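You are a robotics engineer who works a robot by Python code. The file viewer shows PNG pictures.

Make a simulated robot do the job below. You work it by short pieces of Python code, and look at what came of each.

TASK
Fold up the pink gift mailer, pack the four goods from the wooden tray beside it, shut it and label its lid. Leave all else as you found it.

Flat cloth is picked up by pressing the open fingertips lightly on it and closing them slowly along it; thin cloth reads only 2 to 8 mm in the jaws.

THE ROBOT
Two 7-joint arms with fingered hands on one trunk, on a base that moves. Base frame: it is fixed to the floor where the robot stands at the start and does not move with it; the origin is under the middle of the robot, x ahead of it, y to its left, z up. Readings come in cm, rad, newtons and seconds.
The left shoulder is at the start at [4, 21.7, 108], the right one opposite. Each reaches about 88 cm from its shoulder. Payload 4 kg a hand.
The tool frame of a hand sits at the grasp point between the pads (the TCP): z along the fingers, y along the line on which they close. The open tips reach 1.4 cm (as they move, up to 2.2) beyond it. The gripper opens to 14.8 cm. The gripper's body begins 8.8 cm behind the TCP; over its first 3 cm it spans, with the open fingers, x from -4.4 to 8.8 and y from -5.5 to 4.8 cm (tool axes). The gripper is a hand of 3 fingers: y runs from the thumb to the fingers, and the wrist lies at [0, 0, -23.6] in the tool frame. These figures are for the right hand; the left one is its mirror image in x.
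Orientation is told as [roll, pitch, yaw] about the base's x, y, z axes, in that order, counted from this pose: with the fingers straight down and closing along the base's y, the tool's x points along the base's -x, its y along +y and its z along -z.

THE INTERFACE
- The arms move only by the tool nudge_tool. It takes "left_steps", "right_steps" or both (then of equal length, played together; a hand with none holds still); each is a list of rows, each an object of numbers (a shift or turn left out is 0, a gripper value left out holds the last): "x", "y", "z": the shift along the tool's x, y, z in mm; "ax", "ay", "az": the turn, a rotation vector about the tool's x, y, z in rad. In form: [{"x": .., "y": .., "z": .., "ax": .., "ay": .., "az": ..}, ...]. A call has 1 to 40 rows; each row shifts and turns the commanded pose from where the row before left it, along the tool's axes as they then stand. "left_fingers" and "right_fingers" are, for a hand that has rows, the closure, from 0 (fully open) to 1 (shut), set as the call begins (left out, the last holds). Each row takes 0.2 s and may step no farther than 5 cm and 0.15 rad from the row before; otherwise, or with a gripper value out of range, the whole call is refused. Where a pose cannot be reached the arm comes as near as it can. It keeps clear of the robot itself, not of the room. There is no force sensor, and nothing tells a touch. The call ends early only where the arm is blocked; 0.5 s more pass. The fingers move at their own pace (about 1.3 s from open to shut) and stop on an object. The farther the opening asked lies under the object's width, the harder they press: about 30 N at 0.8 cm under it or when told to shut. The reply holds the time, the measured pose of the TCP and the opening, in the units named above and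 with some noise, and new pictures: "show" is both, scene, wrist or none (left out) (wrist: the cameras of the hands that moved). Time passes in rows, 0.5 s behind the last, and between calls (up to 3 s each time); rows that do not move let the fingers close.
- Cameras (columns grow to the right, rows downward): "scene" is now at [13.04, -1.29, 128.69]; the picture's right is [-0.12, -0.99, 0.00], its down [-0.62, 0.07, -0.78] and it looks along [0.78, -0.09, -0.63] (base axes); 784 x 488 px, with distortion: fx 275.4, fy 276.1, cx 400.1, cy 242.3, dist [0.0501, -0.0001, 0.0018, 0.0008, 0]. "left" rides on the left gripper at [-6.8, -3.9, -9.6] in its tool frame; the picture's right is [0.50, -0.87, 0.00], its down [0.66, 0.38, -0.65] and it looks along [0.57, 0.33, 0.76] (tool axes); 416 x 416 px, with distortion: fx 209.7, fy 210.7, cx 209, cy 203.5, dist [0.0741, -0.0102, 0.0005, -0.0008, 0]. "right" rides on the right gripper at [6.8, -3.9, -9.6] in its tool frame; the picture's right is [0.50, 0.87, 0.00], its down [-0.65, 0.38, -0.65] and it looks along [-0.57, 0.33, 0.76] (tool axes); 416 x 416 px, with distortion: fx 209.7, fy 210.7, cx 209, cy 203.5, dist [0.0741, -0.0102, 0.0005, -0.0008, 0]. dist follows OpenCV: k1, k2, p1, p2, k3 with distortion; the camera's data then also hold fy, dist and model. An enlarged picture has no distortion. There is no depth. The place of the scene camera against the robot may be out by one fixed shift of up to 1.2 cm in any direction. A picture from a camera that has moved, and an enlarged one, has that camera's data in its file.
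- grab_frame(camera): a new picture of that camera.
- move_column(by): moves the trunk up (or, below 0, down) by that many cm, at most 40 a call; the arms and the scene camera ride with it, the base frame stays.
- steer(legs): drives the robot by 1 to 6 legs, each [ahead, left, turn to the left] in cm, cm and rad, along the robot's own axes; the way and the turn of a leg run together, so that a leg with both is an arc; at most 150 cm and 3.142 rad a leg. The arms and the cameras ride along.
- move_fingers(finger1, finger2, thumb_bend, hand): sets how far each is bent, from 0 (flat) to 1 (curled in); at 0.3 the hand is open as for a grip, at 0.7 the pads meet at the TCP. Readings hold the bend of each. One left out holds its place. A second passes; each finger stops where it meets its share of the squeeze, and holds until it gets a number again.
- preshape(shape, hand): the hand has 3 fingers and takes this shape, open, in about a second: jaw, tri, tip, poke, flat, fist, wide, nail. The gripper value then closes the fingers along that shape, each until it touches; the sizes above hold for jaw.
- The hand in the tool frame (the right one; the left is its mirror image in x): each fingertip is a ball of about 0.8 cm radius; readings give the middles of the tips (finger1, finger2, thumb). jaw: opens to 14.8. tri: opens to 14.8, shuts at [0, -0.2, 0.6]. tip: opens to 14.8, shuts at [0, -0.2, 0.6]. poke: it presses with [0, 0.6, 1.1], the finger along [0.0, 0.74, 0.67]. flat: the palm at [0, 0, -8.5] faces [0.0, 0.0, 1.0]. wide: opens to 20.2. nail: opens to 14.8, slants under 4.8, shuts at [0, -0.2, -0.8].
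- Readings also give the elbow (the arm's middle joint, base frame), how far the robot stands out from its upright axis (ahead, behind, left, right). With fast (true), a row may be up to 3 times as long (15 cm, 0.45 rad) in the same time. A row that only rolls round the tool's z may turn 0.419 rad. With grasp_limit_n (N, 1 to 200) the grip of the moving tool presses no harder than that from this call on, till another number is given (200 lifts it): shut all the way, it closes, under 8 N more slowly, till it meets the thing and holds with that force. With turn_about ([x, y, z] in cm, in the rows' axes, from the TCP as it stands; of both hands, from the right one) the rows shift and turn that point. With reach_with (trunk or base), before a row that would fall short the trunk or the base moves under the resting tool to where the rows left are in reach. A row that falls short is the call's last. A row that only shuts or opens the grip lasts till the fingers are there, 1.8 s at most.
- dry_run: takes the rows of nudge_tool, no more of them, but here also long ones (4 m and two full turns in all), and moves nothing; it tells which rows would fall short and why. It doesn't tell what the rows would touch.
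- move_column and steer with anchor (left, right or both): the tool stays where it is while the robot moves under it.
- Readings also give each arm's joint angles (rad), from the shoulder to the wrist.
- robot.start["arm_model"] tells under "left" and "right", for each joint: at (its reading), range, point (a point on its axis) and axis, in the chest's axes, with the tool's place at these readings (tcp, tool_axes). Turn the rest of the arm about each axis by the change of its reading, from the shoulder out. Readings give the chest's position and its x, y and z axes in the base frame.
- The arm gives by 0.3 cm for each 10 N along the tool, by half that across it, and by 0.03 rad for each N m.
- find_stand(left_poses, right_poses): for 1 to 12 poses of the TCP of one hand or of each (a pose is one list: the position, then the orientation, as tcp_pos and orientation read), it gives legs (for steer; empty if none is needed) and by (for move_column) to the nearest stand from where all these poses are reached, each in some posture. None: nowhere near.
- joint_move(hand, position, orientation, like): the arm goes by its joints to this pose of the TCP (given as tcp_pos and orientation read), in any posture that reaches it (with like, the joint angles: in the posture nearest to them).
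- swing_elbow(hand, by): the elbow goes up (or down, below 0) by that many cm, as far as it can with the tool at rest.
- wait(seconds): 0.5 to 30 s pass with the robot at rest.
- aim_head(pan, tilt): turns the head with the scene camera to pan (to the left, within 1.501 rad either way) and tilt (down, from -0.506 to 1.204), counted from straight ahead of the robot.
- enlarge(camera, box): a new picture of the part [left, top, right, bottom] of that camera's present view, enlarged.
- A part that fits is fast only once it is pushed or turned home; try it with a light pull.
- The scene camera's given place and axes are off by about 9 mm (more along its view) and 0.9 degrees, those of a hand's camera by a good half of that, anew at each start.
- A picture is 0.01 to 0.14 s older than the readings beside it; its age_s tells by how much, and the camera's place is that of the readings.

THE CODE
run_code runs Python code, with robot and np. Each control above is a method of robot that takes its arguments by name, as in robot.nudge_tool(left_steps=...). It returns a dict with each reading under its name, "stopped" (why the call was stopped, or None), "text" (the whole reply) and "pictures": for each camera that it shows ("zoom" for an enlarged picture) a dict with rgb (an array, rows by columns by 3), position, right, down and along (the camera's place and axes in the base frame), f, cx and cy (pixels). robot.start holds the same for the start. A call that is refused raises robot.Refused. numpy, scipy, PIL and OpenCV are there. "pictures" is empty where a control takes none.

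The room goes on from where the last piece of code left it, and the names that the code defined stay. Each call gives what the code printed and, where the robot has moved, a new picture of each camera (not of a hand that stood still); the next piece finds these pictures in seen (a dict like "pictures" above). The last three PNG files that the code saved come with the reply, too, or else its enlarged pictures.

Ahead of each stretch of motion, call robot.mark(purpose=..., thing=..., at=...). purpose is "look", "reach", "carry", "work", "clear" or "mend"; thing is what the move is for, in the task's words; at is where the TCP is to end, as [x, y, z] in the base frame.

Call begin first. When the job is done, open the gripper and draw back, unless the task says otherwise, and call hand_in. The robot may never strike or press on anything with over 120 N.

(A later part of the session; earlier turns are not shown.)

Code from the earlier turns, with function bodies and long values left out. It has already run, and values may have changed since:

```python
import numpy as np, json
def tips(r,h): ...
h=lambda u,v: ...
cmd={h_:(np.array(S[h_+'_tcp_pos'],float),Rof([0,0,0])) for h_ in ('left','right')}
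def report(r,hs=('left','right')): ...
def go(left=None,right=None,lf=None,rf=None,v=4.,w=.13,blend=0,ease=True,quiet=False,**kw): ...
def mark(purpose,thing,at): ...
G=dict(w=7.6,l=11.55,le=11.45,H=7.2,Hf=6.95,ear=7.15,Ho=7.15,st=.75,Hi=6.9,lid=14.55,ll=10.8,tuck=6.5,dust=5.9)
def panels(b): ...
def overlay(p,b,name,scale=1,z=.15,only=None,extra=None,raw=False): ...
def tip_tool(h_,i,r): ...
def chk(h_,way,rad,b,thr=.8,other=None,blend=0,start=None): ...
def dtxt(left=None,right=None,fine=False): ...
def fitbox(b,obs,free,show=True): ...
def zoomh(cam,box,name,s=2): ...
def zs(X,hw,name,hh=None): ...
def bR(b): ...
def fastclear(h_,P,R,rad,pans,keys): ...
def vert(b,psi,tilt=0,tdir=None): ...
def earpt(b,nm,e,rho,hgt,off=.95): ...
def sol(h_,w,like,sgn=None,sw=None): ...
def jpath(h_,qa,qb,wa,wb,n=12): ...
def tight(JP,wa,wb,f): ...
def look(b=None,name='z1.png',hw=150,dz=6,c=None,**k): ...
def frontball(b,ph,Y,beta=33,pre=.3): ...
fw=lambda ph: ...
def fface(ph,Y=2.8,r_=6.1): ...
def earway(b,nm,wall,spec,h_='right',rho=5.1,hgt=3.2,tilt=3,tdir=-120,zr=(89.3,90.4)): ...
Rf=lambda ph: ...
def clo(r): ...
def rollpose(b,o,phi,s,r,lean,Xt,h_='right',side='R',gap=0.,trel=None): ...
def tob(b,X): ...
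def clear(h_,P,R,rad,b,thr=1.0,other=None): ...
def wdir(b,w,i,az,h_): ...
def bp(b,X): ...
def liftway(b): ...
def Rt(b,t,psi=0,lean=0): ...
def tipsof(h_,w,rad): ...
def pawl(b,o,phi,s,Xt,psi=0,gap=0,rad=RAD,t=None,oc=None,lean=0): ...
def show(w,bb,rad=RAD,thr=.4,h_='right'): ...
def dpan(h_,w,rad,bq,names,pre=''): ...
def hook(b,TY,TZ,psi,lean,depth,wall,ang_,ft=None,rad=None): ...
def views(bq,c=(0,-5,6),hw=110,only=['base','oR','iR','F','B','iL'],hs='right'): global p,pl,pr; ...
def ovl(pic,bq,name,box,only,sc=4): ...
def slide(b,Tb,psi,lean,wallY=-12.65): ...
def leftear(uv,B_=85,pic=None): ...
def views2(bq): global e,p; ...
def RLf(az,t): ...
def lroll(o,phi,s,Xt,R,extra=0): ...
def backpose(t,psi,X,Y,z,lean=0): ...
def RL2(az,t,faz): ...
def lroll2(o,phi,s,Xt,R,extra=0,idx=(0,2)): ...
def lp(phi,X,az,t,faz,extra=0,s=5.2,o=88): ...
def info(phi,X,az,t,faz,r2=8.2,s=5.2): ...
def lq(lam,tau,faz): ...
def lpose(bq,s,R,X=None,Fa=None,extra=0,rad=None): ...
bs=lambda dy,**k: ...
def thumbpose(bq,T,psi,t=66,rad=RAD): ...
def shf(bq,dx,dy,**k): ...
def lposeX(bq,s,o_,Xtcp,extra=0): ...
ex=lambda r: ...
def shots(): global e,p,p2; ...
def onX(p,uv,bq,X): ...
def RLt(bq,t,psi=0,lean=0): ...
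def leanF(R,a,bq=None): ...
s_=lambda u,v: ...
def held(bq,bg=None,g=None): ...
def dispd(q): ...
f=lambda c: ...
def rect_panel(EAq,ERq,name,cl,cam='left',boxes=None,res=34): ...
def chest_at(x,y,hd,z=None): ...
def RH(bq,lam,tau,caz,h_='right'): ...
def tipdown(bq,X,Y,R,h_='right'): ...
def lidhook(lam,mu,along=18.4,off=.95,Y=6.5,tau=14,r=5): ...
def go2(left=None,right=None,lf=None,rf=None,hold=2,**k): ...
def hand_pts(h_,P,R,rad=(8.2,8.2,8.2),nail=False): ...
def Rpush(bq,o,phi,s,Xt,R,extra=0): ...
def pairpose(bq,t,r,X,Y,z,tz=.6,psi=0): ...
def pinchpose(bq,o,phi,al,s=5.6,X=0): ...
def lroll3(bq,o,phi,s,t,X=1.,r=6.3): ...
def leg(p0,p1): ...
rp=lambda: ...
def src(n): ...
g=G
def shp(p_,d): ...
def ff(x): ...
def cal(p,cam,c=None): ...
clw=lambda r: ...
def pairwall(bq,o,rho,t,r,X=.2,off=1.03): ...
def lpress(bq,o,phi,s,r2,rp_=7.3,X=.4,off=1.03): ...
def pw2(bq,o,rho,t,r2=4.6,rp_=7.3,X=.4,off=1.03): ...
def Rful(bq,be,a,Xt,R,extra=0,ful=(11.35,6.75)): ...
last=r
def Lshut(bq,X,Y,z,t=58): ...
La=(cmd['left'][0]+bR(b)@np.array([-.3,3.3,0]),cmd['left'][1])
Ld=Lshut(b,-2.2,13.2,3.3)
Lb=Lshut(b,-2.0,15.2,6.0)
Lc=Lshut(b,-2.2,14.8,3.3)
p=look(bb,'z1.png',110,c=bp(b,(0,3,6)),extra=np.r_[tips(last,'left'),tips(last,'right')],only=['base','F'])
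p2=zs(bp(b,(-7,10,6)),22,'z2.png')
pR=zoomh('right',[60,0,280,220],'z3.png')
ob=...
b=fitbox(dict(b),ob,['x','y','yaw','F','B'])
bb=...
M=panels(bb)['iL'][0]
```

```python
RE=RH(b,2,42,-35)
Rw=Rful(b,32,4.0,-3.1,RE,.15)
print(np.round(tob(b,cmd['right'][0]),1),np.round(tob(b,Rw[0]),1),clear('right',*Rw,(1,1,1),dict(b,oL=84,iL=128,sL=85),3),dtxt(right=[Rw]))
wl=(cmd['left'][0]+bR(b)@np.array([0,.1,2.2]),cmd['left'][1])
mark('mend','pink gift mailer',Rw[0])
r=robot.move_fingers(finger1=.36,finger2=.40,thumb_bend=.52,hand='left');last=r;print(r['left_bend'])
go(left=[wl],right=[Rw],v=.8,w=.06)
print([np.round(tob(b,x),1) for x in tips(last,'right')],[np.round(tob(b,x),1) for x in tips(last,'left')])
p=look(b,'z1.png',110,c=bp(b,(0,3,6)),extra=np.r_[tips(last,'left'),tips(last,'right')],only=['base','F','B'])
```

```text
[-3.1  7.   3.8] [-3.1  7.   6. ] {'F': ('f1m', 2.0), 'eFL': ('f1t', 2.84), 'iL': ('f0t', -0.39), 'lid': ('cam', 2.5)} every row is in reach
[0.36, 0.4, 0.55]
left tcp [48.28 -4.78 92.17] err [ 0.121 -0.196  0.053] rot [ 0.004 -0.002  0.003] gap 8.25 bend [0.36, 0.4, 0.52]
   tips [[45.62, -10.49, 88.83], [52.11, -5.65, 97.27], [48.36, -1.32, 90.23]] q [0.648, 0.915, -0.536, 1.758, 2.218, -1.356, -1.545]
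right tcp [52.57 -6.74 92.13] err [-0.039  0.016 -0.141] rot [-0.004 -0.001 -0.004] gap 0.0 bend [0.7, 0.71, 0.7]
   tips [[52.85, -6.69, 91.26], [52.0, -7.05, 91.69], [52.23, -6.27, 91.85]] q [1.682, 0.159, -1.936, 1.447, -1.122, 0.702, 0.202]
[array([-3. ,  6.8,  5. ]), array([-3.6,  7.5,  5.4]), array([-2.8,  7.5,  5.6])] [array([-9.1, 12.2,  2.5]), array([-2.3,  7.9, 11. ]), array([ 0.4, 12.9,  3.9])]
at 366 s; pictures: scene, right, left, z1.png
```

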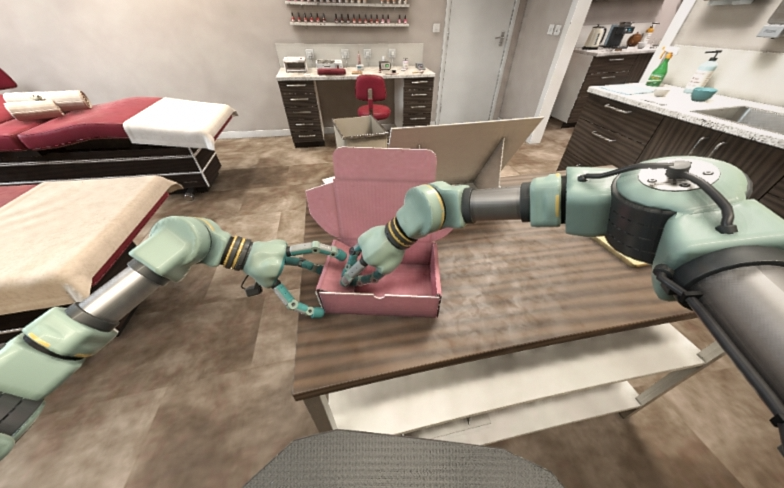

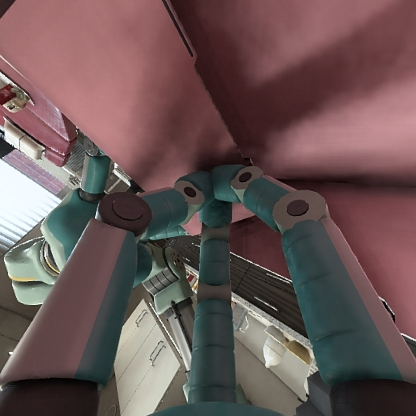

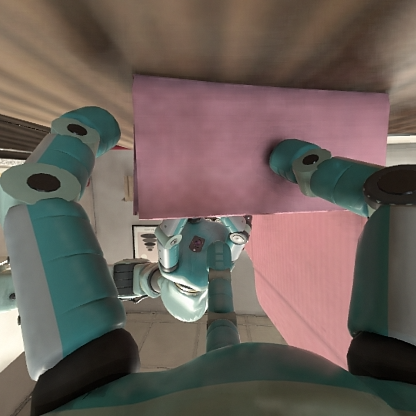

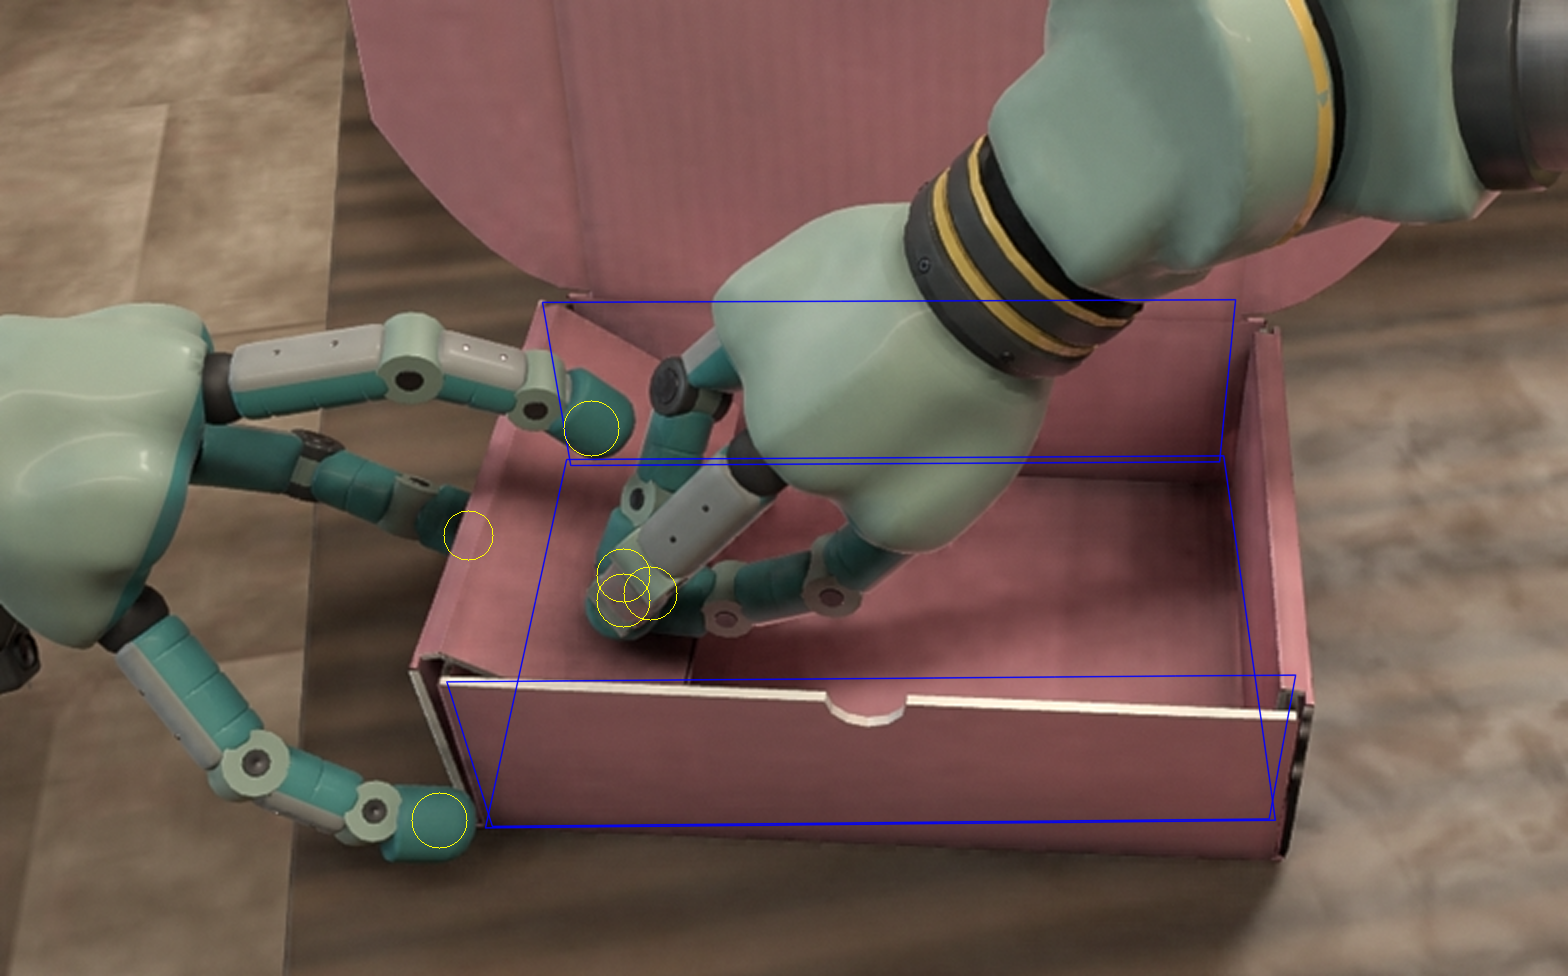

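```python
def fit7(b,p,FL,FR,N,BL=None,BR=None,bl=None,br=None,free=['x','y','yaw','F','B']):
    ob=[(p,nm,a,c,h(*uv),0) for nm,a,c,uv in [('F',g['Hf'],-g['le'],FL),('F',g['Hf'],g['le'],FR),('F',g['Hf'],0,N),('B',g['H'],g['le'],BL),('B',g['H'],-g['le'],BR),('base',-7.68,11.55,bl),('base',-7.68,-11.55,br)] if uv]
    return fitbox(dict(b),ob,free)
b=fit7(b,p,(441,681),(1296,716),(866,698),(568,294),(1267,319),(478,826),(1281,858));BOX=b
bb=dict(b,oL=84,iL=128,sL=85)
print([np.round(tob(b,x),1) for x in tips(last,'right')],[np.round(tob(b,x),1) for x in tips(last,'left')])
print(clear('right',*cmd['right'],(1,1,1),bb,2.5))
radL=(3.3,6.4,3.3)
bT=dict(b,yaw=b['yaw']+2)
Lp=pairpose(b,72,3.3,-2.6,15.2,4.9)
print(np.round(tob(b,cmd['left'][0]),1),np.round(tob(b,Lp[0]),1),chk('left',[Lp],(7.2,6.4,4.2),bb,1.2,other=(*cmd['right'],(1,1,1))),clear('left',*Lp,radL,bb,2.),dtxt(left=[Lp]))
```

```text
{'x': 60.38, 'y': -7.06, 'yaw': 65.21, 'F': 86.64, 'B': 86.83} res [ 0.5  0.2 -0.1 -0.2  0.3  0.2  1.2  0.4 -1.8  0.2  2.8  0.2 -3.   0.8]
[array([-2.8,  7. ,  5. ]), array([-3.5,  7.6,  5.4]), array([-2.7,  7.7,  5.6])] [array([-9.3, 12. ,  2.5]), array([-2.2,  8.1, 11. ]), array([ 0.2, 13.3,  3.9])]
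{'F': ('f1m', 2.11), 'iL': ('f0t', -0.48), 'lid': ('cam', 1.85)}
[-2.9 12.1  5.8] [-2.6 15.3  6.6] {'F': ('f0t', 1.01, 0, [47.7, -4.3, 92.3]), 'eFL': ('f0t', 1.01, 0, [47.7, -4.3, 92.3]), 'eBL': ('f2t', 1.08, 0, [47.7, -4.3, 92.3]), 'oL': ('f0t', 0.84, 0, [47.7, -4.3, 92.3])} {} every row is in reach
at 366 s; pictures: scene
```

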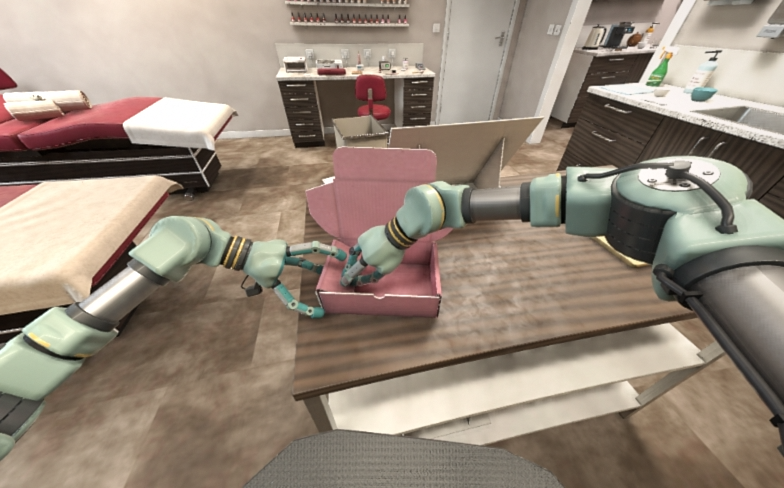

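```python
def reyaw(bq,yaw,pt):
    X0=bp(bq,pt);b2=dict(bq,yaw=yaw);d=X0-bp(b2,pt);return dict(b2,x=b2['x']+d[0],y=b2['y']+d[1])
bA=reyaw(b,68.3,(-2.6,11,0))
Lp=pairpose(bA,72,3.3,-2.6,15.4,4.4)
mark('mend','pink gift mailer',Lp[0])
go(left=[Lp],v=1.5,w=.1,quiet=True)
r=robot.move_fingers(finger1=.565,finger2=.40,thumb_bend=.565,hand='left');last=r;report(r)
print([np.round(tob(b,x),1) for x in tips(last,'right')],[np.round(tob(b,x),1) for x in tips(last,'left')])
p=look(b,'z1.png',110,c=bp(b,(0,3,6)),extra=np.r_[tips(last,'left'),tips(last,'right')],only=['base','F','B'])
p2=zs(bp(b,(-7,10,6)),22,'z2.png')
pR=zoomh('right',[60,0,280,220],'z3.png')
```

```text
left tcp [45.37 -3.25 92.49] err [ 0.211 -0.091  0.035] rot [ 0.004 -0.001  0.004] gap 4.49 bend [0.56, 0.4, 0.56]
   tips [[44.35, -6.05, 90.62], [47.77, -4.22, 98.38], [46.55, -0.61, 90.66]] q [0.611, 0.859, -0.45, 1.452, 2.639, -1.609, -1.873]
right tcp [52.56 -6.74 92.13] err [-0.049  0.016 -0.141] rot [-0.004 -0.001 -0.004] gap 0.0 bend [0.7, 0.71, 0.7]
   tips [[52.84, -6.69, 91.26], [51.99, -7.05, 91.69], [52.22, -6.27, 91.85]] q [1.682, 0.159, -1.936, 1.447, -1.122, 0.702, 0.202]
[array([-2.8,  7. ,  5. ]), array([-3.5,  7.6,  5.4]), array([-2.7,  7.7,  5.6])] [array([-5.8, 15. ,  4.3]), array([-2.7, 12.6, 12.1]), array([ 0.1, 15.3,  4.4])]
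at 368 s; pictures: scene, left, z1.png, z2.png, z3.png
```

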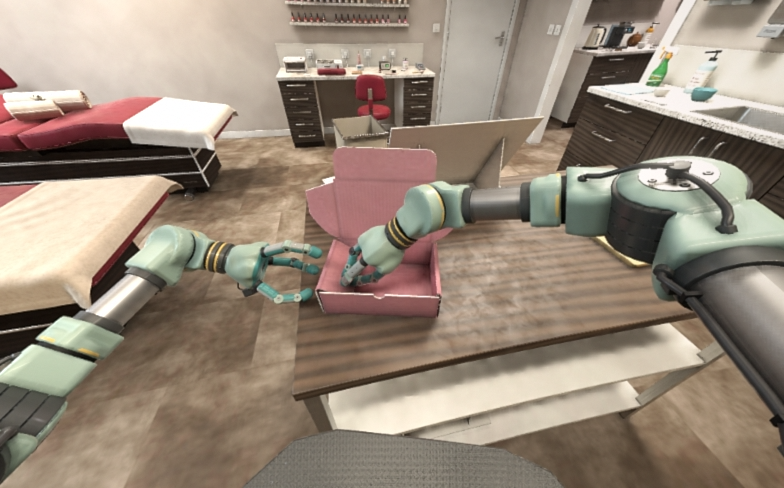

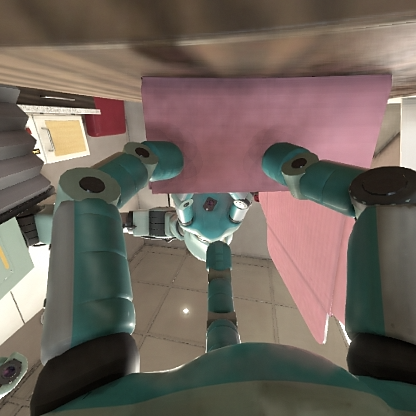

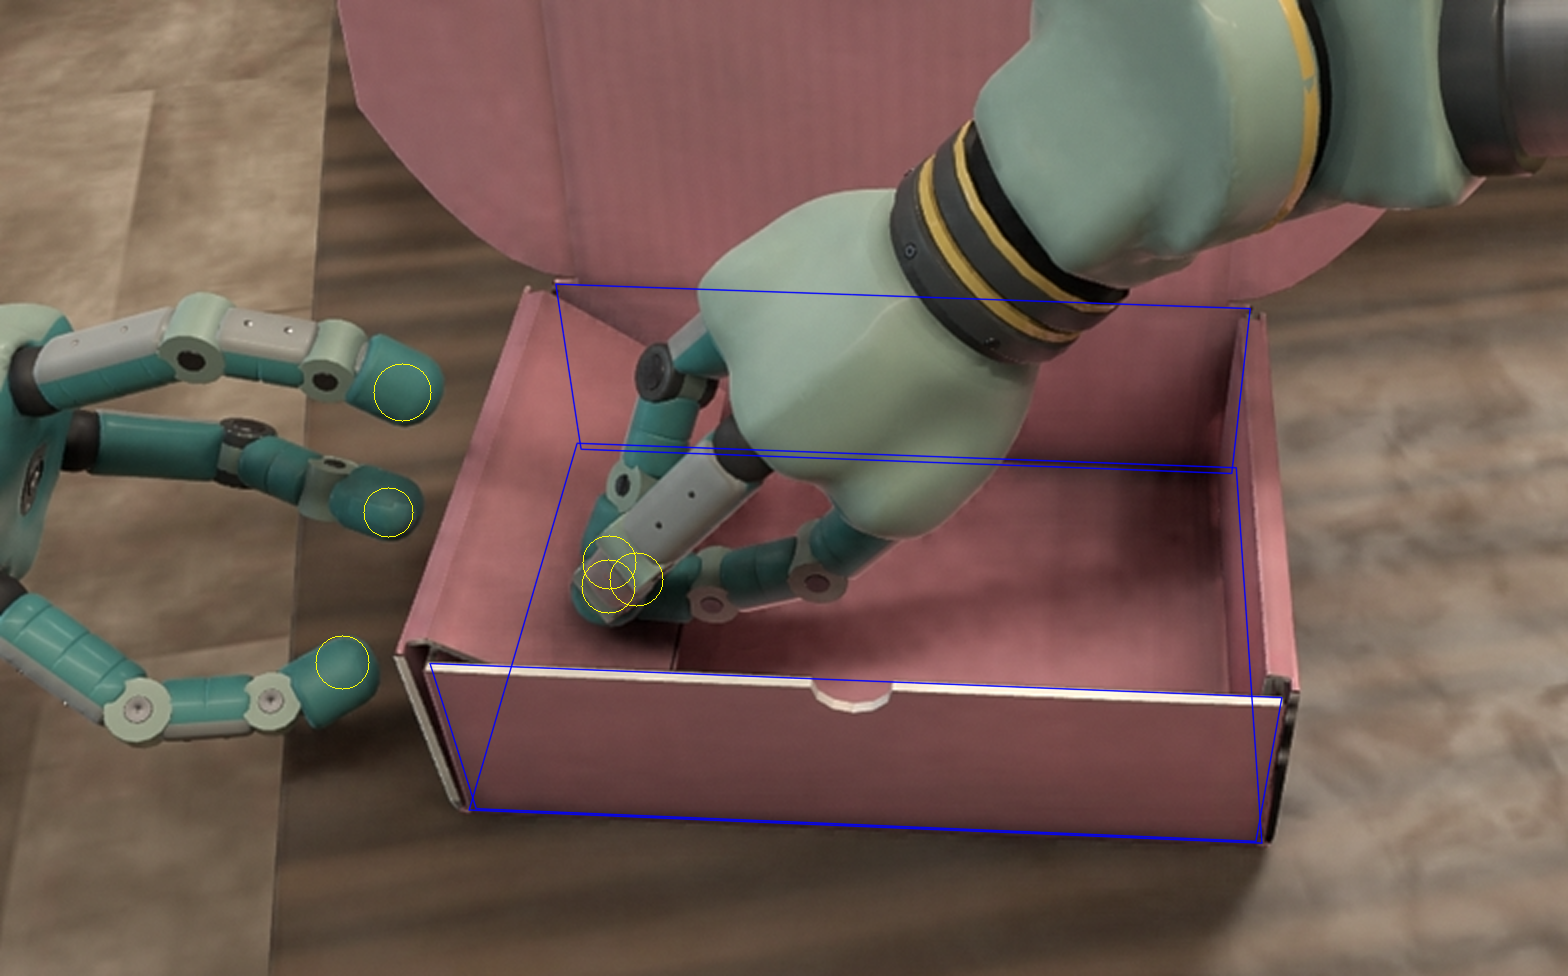

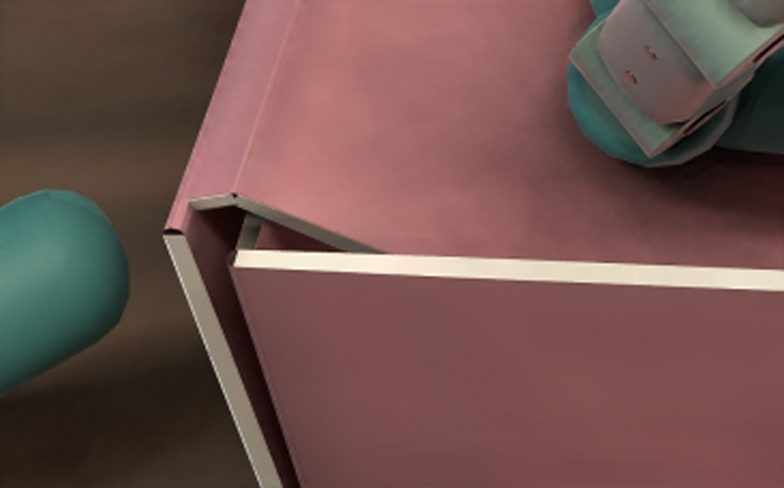

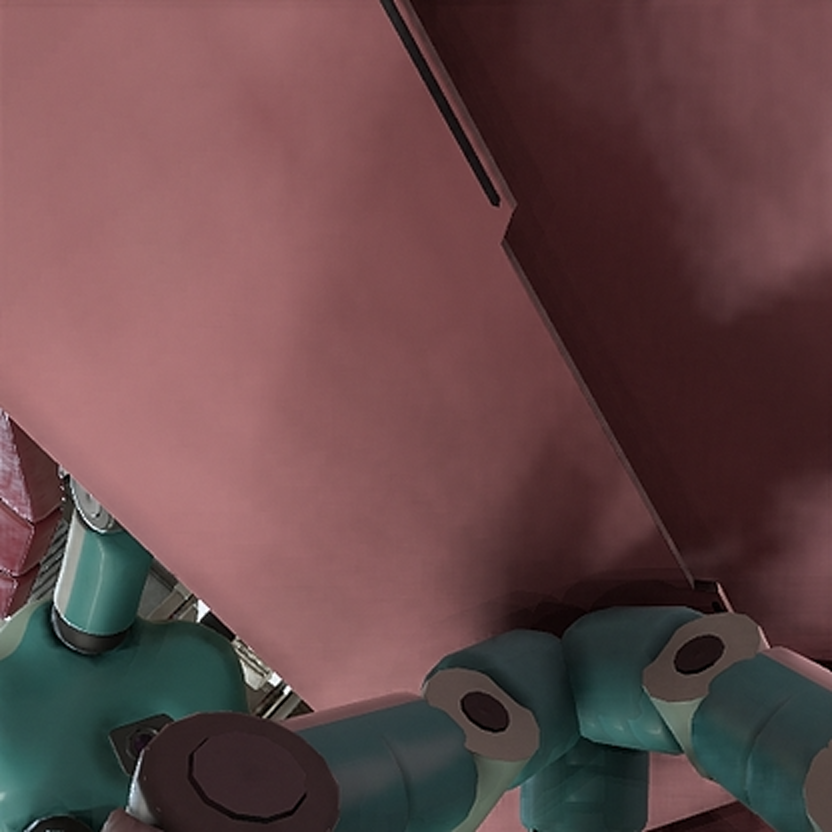

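```python
L1=pairpose(bA,72,3.3,-2.6,13.1,3.1);L2=pairpose(bA,72,3.3,-2.6,12.7,3.1)
way=[Rful(bA,be,a,X_,RE,ex_) for be,a,X_,ex_ in [(42,4.5,-3.0,.25),(54,4.9,-2.8,.3),(66,5.05,-2.6,.45),(76,4.9,-2.5,.7)]]
w90=Rful(bA,90,4.4,-2.5,RE,.6)
for w in way+[w90]: print(np.round(tob(bA,w[0]),1),{k:v for k,v in clear('right',*w,(1,1,1),dict(bA,oL=89,iL=180),1.8,other=(*L2,radL)).items() if k[-1]!='L'})
print(dtxt(left=[L1,L2]),dtxt(right=way+[w90]))
mark('work','pink gift mailer',way[-1][0])
go(left=[L1],v=1.2,quiet=True)
go(left=[L2],right=way,v=.7)
print([np.round(tob(bA,x),1) for x in tips(last,'right')],[np.round(tob(bA,x),1) for x in tips(last,'left')])
p=look(bA,'z1.png',110,c=bp(b,(0,3,6)),extra=np.r_[tips(last,'left'),tips(last,'right')],only=['base','F','B'])
p2=zs(bp(b,(-7,10,6)),22,'z2.png')
pR=zoomh('right',[60,0,280,220],'z3.png')
```

```text
[-3.   7.   4.8] {'F': ('f1m', 1.36)}
[-2.8  7.4  3.8] {'base': ('f0t', 1.68), 'F': ('f1p', 0.76)}
[-2.6  8.2  2.9] {'base': ('f0t', 0.84), 'F': ('f1p', 0.57), 'table': ('f0t', 1.19)}
[-2.5  9.2  2.6] {'base': ('f0t', 0.52), 'F': ('f1p', 0.64), 'lid': ('cam', 1.71), 'table': ('f0t', 0.87)}
[-2.5 10.2  2.8] {'base': ('f0t', 0.73), 'F': ('f1p', 0.65), 'lid': ('cam', 1.73), 'table': ('f0t', 1.08), 'hand': ('f2t', 1.02)}
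every row is in reach every row is in reach
left tcp [47.26 -3.89 91.1 ] err [-0.408  0.268 -0.055] rot [0.009 0.007 0.01 ] gap 4.43 bend [0.56, 0.4, 0.56]
   tips [[46.12, -6.65, 89.25], [49.72, -4.87, 96.97], [48.43, -1.07, 89.27]] q [0.599, 0.822, -0.471, 1.463, 2.573, -1.55, -1.895]
right tcp [51.58 -5.39 89.24] err [0.56  0.008 0.355] rot [-0.002 -0.002 -0.007] gap 0.0 bend [0.7, 0.71, 0.72]
   tips [[51.75, -5.44, 88.21], [51.16, -5.86, 88.66], [51.42, -5.01, 89.04]] q [1.609, 0.105, -1.939, 1.353, -1.131, 0.691, 0.164]
[array([-2.3,  8.5,  1.9]), array([-2.9,  8.9,  2.4]), array([-2. ,  9. ,  2.7])] [array([-5.5, 13.3,  3. ]), array([-2.5, 10.6, 10.7]), array([ 0.6, 13.2,  3. ])]
at 372 s; pictures: scene, right, left, z1.png, z2.png, z3.png
```

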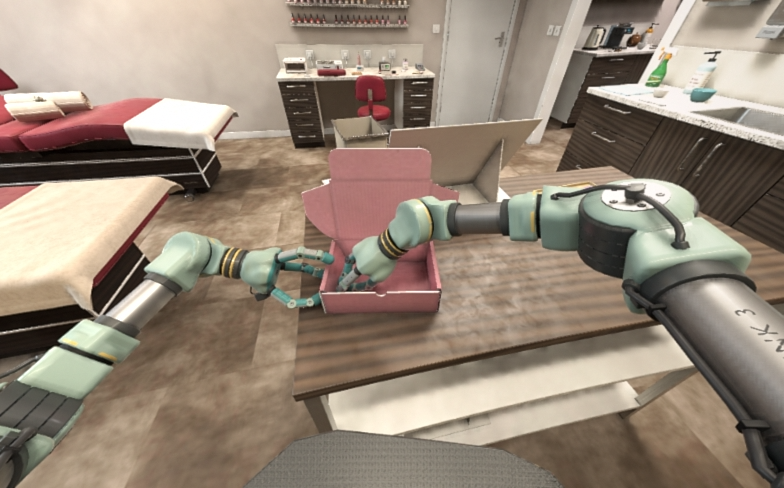

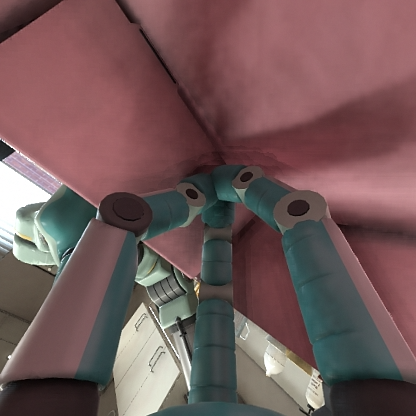

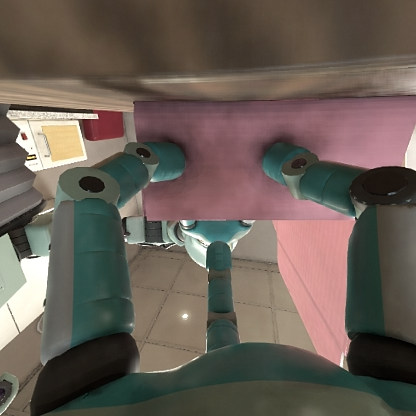

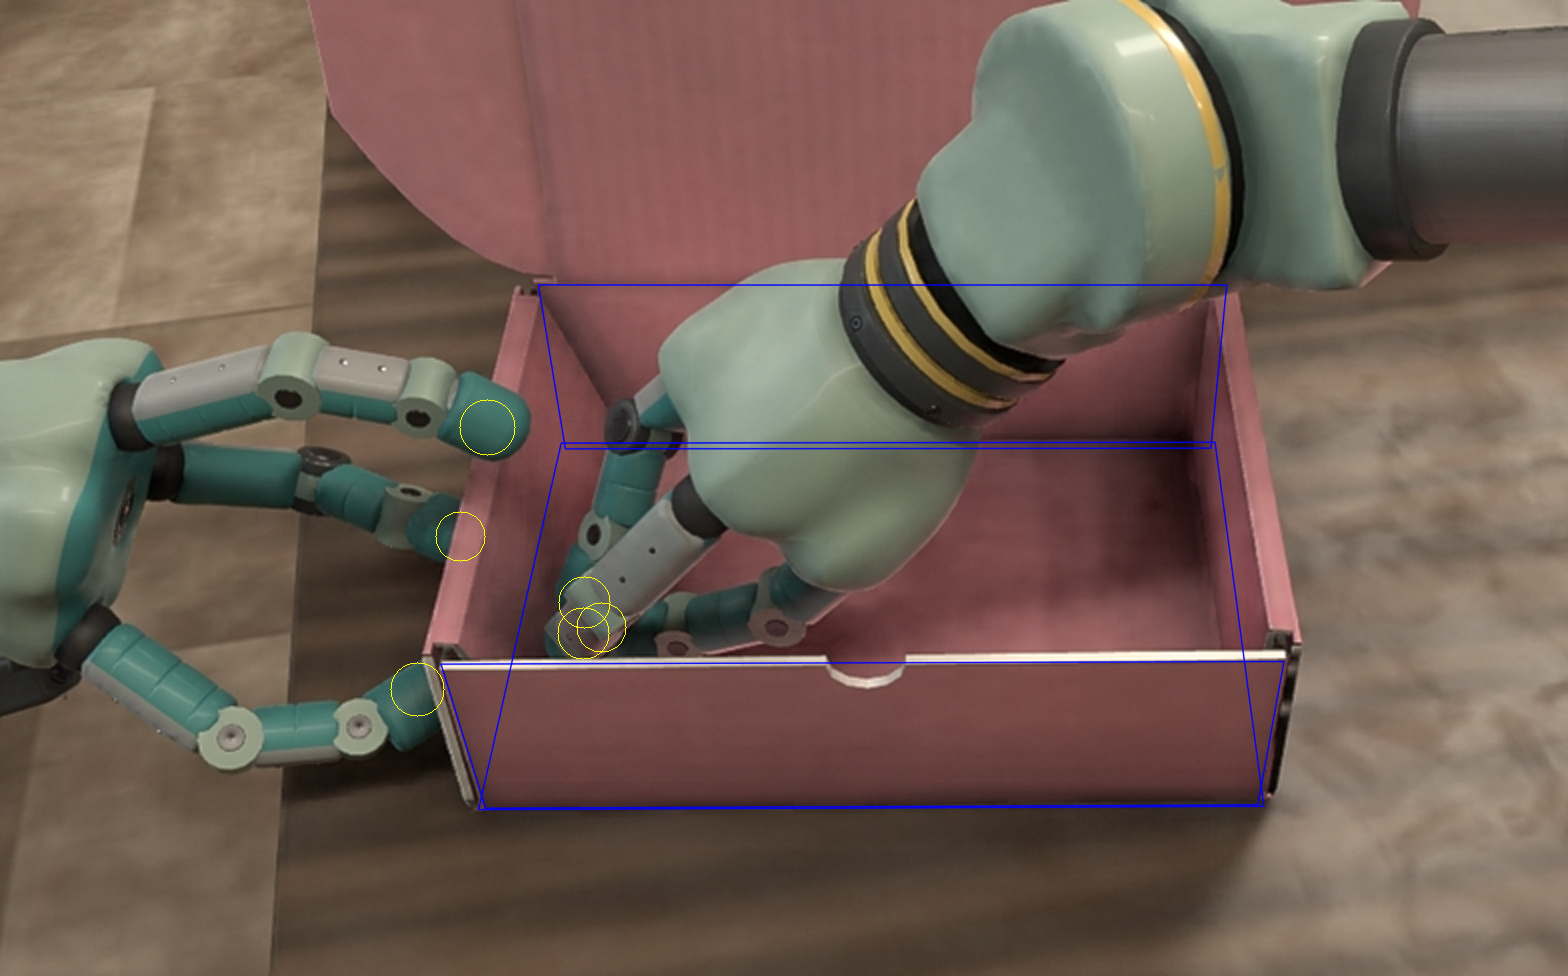

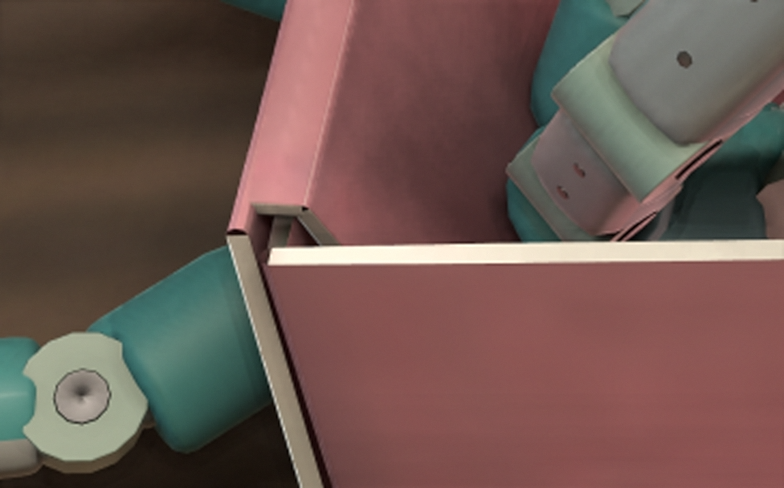

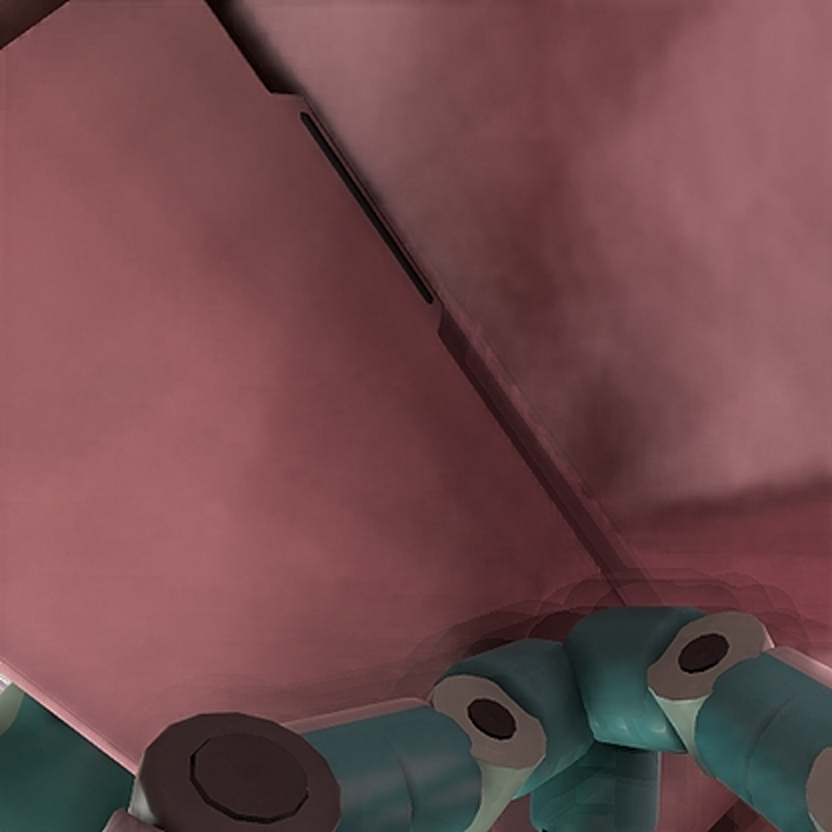

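```python
b=bA;BOX=b
def shots2(bq,hw=110):
    global p,p2,pR
    print([np.round(tob(bq,x),1).tolist() for x in tips(last,'right')],[np.round(tob(bq,x),1).tolist() for x in tips(last,'left')])
    for k in ('left','right'): print(k,'err box',np.round(bR(bq).T@(np.array(last[k+'_tcp_pos'])-cmd[k][0]),2),last[k+'_bend'])
    p=look(bq,'z1.png',hw,c=bp(bq,(0,3,6)),extra=np.r_[tips(last,'left'),tips(last,'right')],only=['base','F','B'])
    p2=zs(bp(bq,(-7,10,6)),22,'z2.png')
    pR=zoomh('right',[0,0,280,280],'z3.png')
wr=(cmd['right'][0]+bR(b)@np.array([0,.8,1.0]),RE)
go(right=[wr],v=.3,quiet=True)
shots2(b)
```

```text
[[-2.4, 9.3, 2.2], [-3.0, 9.7, 2.7], [-2.2, 9.7, 3.1]] [[-5.5, 13.4, 2.9], [-2.6, 10.8, 10.6], [0.3, 13.4, 3.0]]
left err box [-0.04  0.66 -0.08] [0.56, 0.4, 0.57]
right err box [ 0.12 -0.51 -0.31] [0.7, 0.71, 0.72]
at 374 s; pictures: scene, right, z1.png, z2.png, z3.png
```

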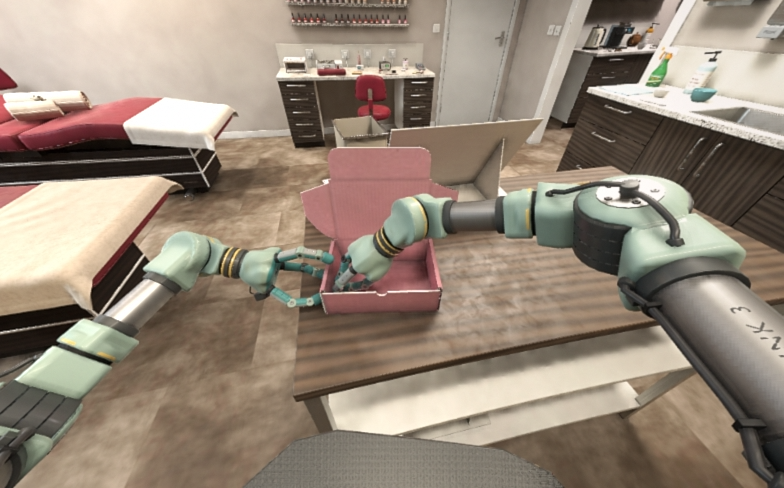

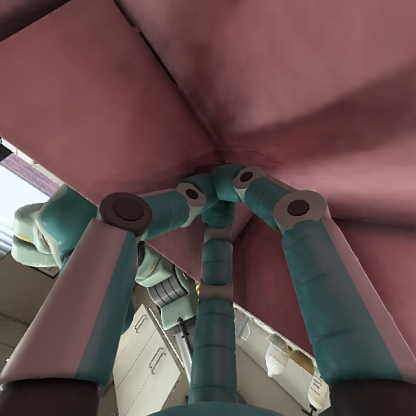

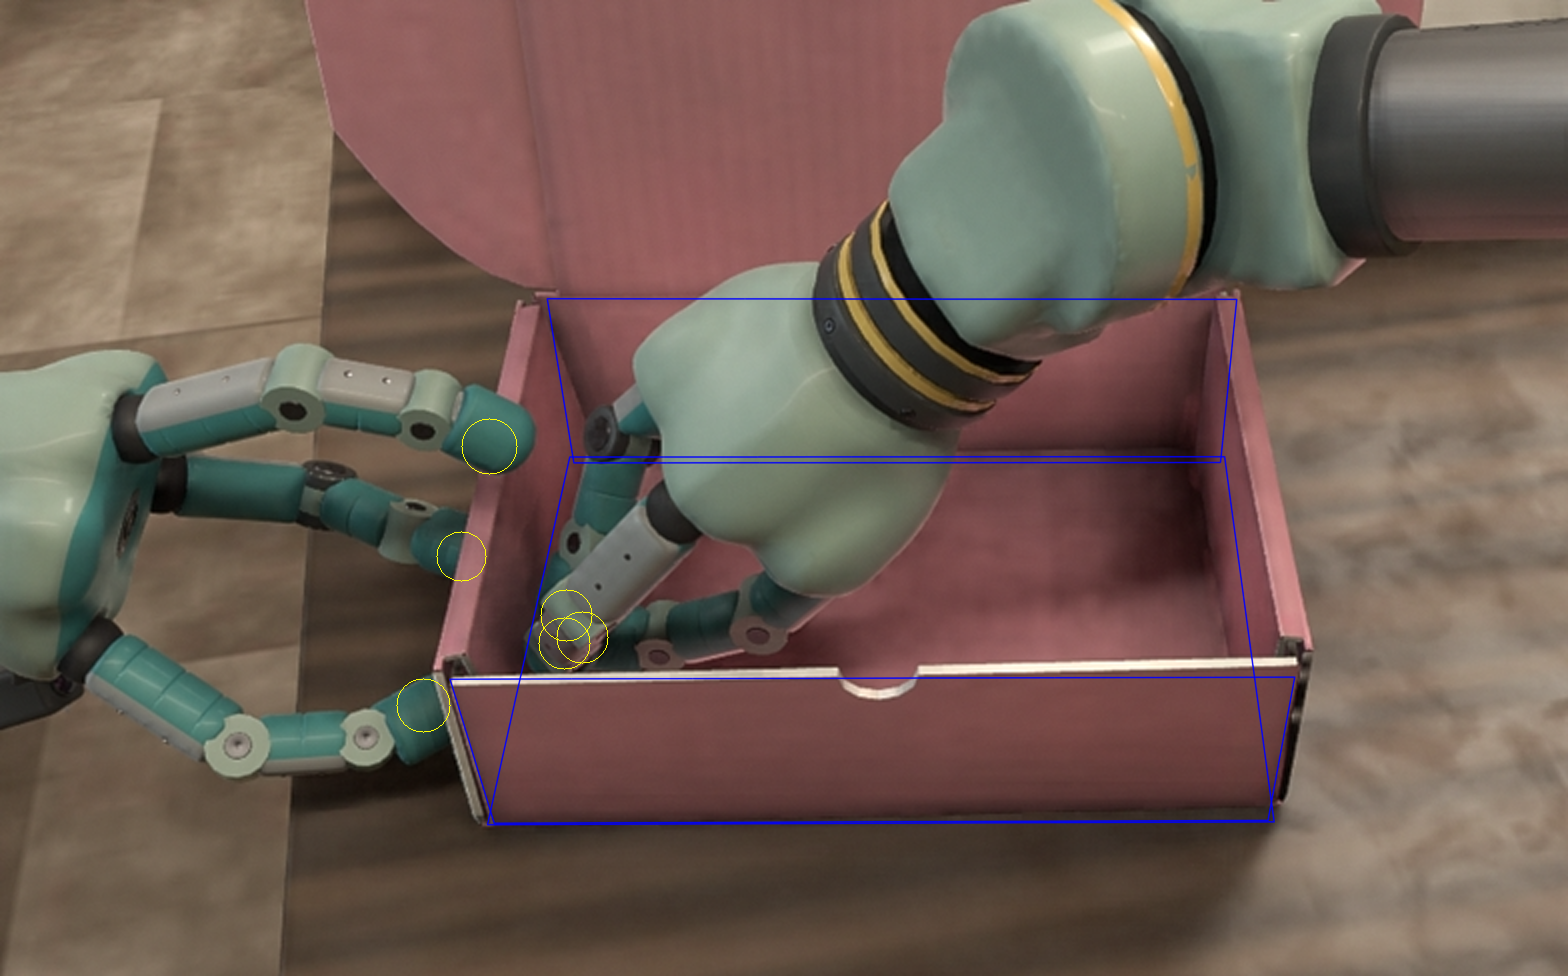

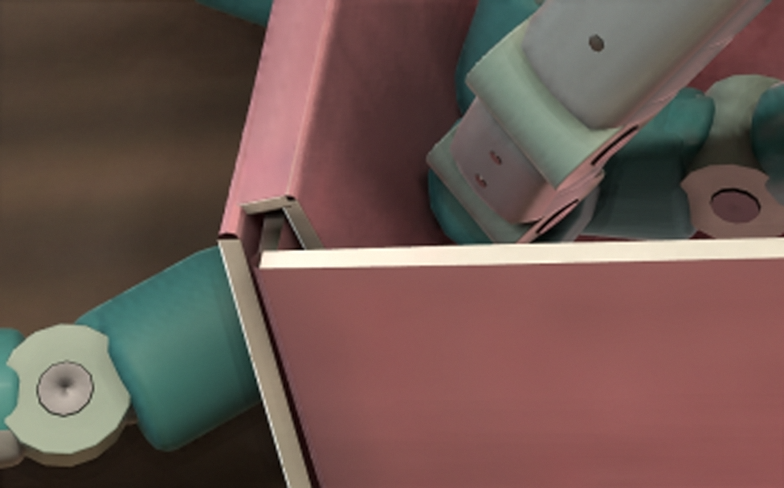

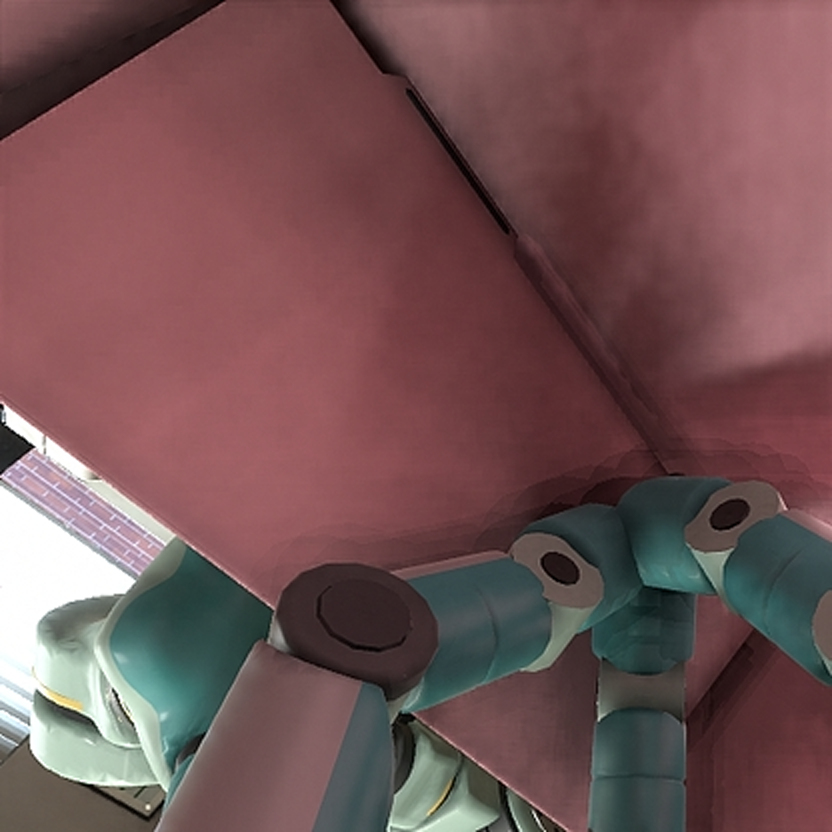

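```python
wr=(cmd['right'][0]+bR(b)@np.array([0,.9,.2]),RE)
go(right=[wr],v=.3,quiet=True)
shots2(b)
```

```text
[[-2.4, 10.2, 2.6], [-3.0, 10.6, 3.0], [-2.2, 10.6, 3.4]] [[-5.5, 13.2, 3.3], [-2.6, 10.8, 10.9], [0.3, 13.4, 3.3]]
left err box [-0.02  0.66  0.18] [0.56, 0.4, 0.57]
right err box [ 0.13 -0.55 -0.15] [0.7, 0.71, 0.72]
at 375 s; pictures: scene, right, z1.png, z2.png, z3.png
```

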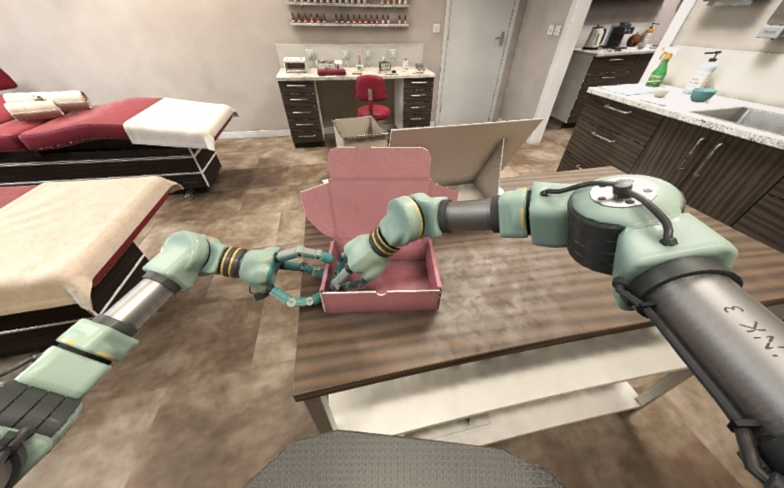

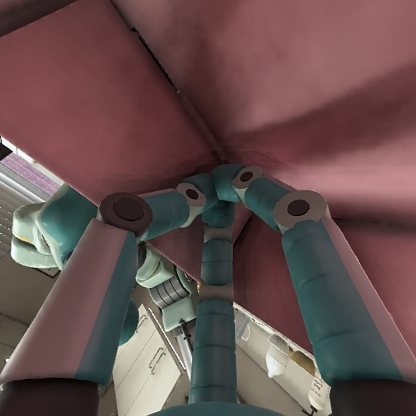

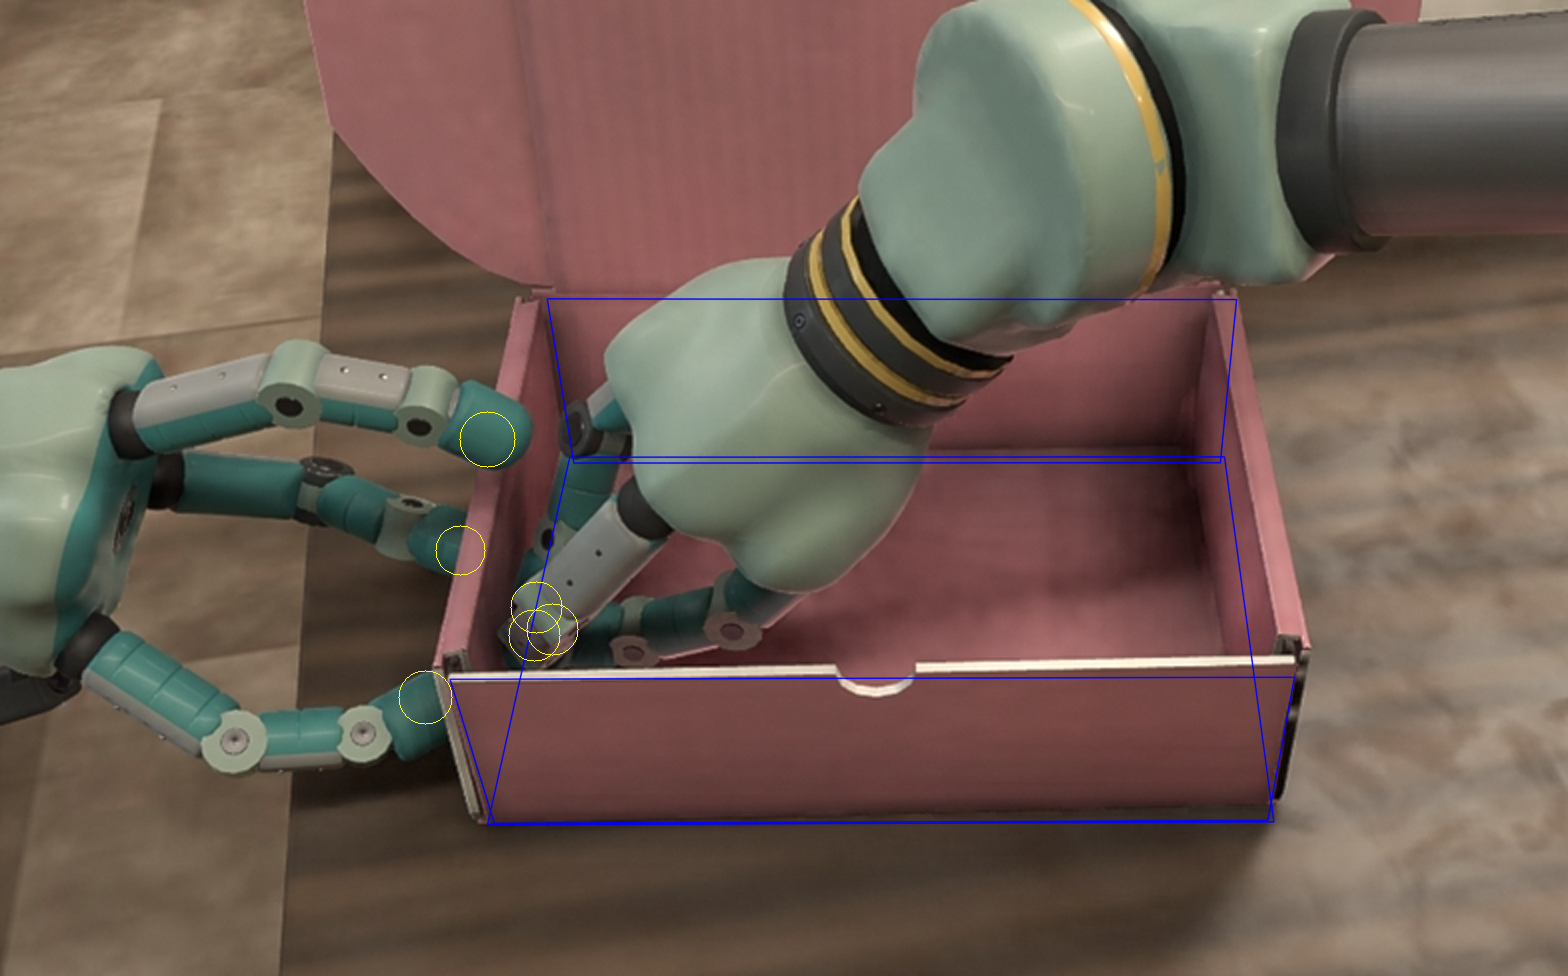

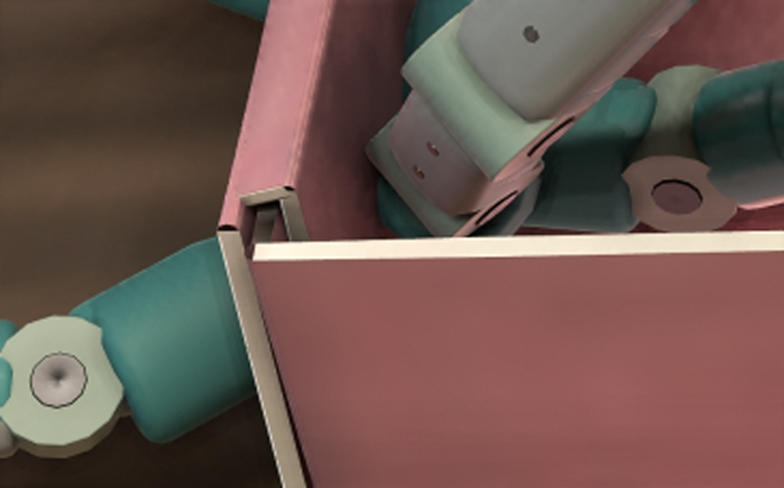

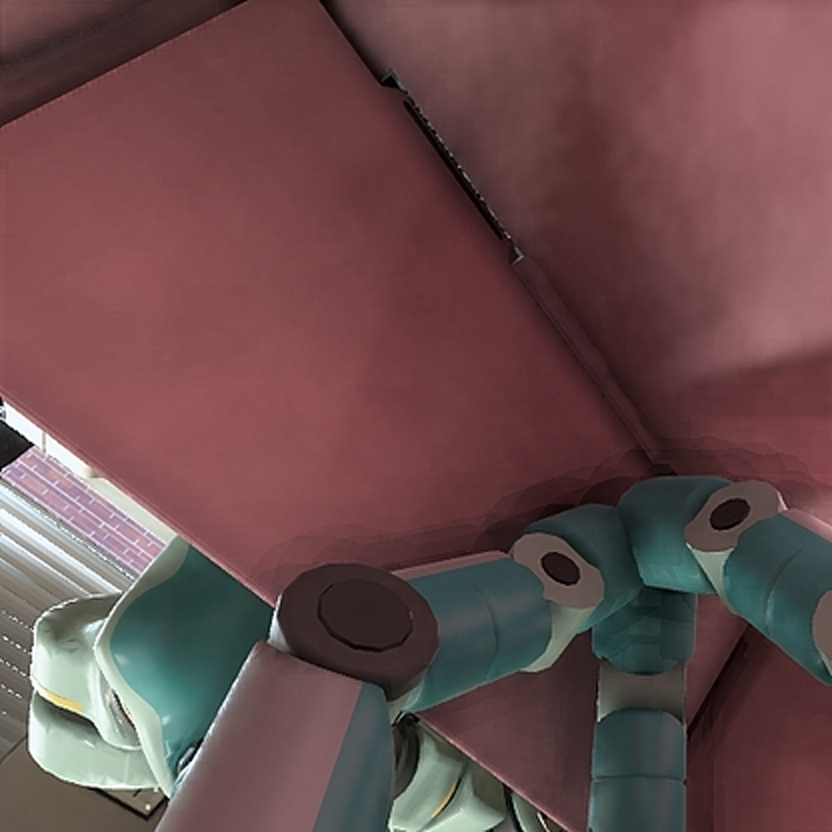

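```python
w1=(cmd['right'][0]+bR(b)@np.array([0,.4,-.2]),RE);w2=(cmd['right'][0]+bR(b)@np.array([0,.45,-1.4]),RE)
go(right=[w1,w2],v=.3,quiet=True)
shots2(b)
```

```text
[[-2.2, 10.5, 1.5], [-2.9, 11.0, 1.8], [-2.1, 10.8, 2.5]] [[-5.4, 13.5, 2.9], [-2.5, 10.9, 10.6], [0.4, 13.6, 3.0]]
left err box [ 0.08  0.87 -0.1 ] [0.56, 0.4, 0.57]
right err box [ 0.28 -0.64  0.14] [0.7, 0.71, 0.74]
at 377 s; pictures: scene, right, z1.png, z2.png, z3.png
```

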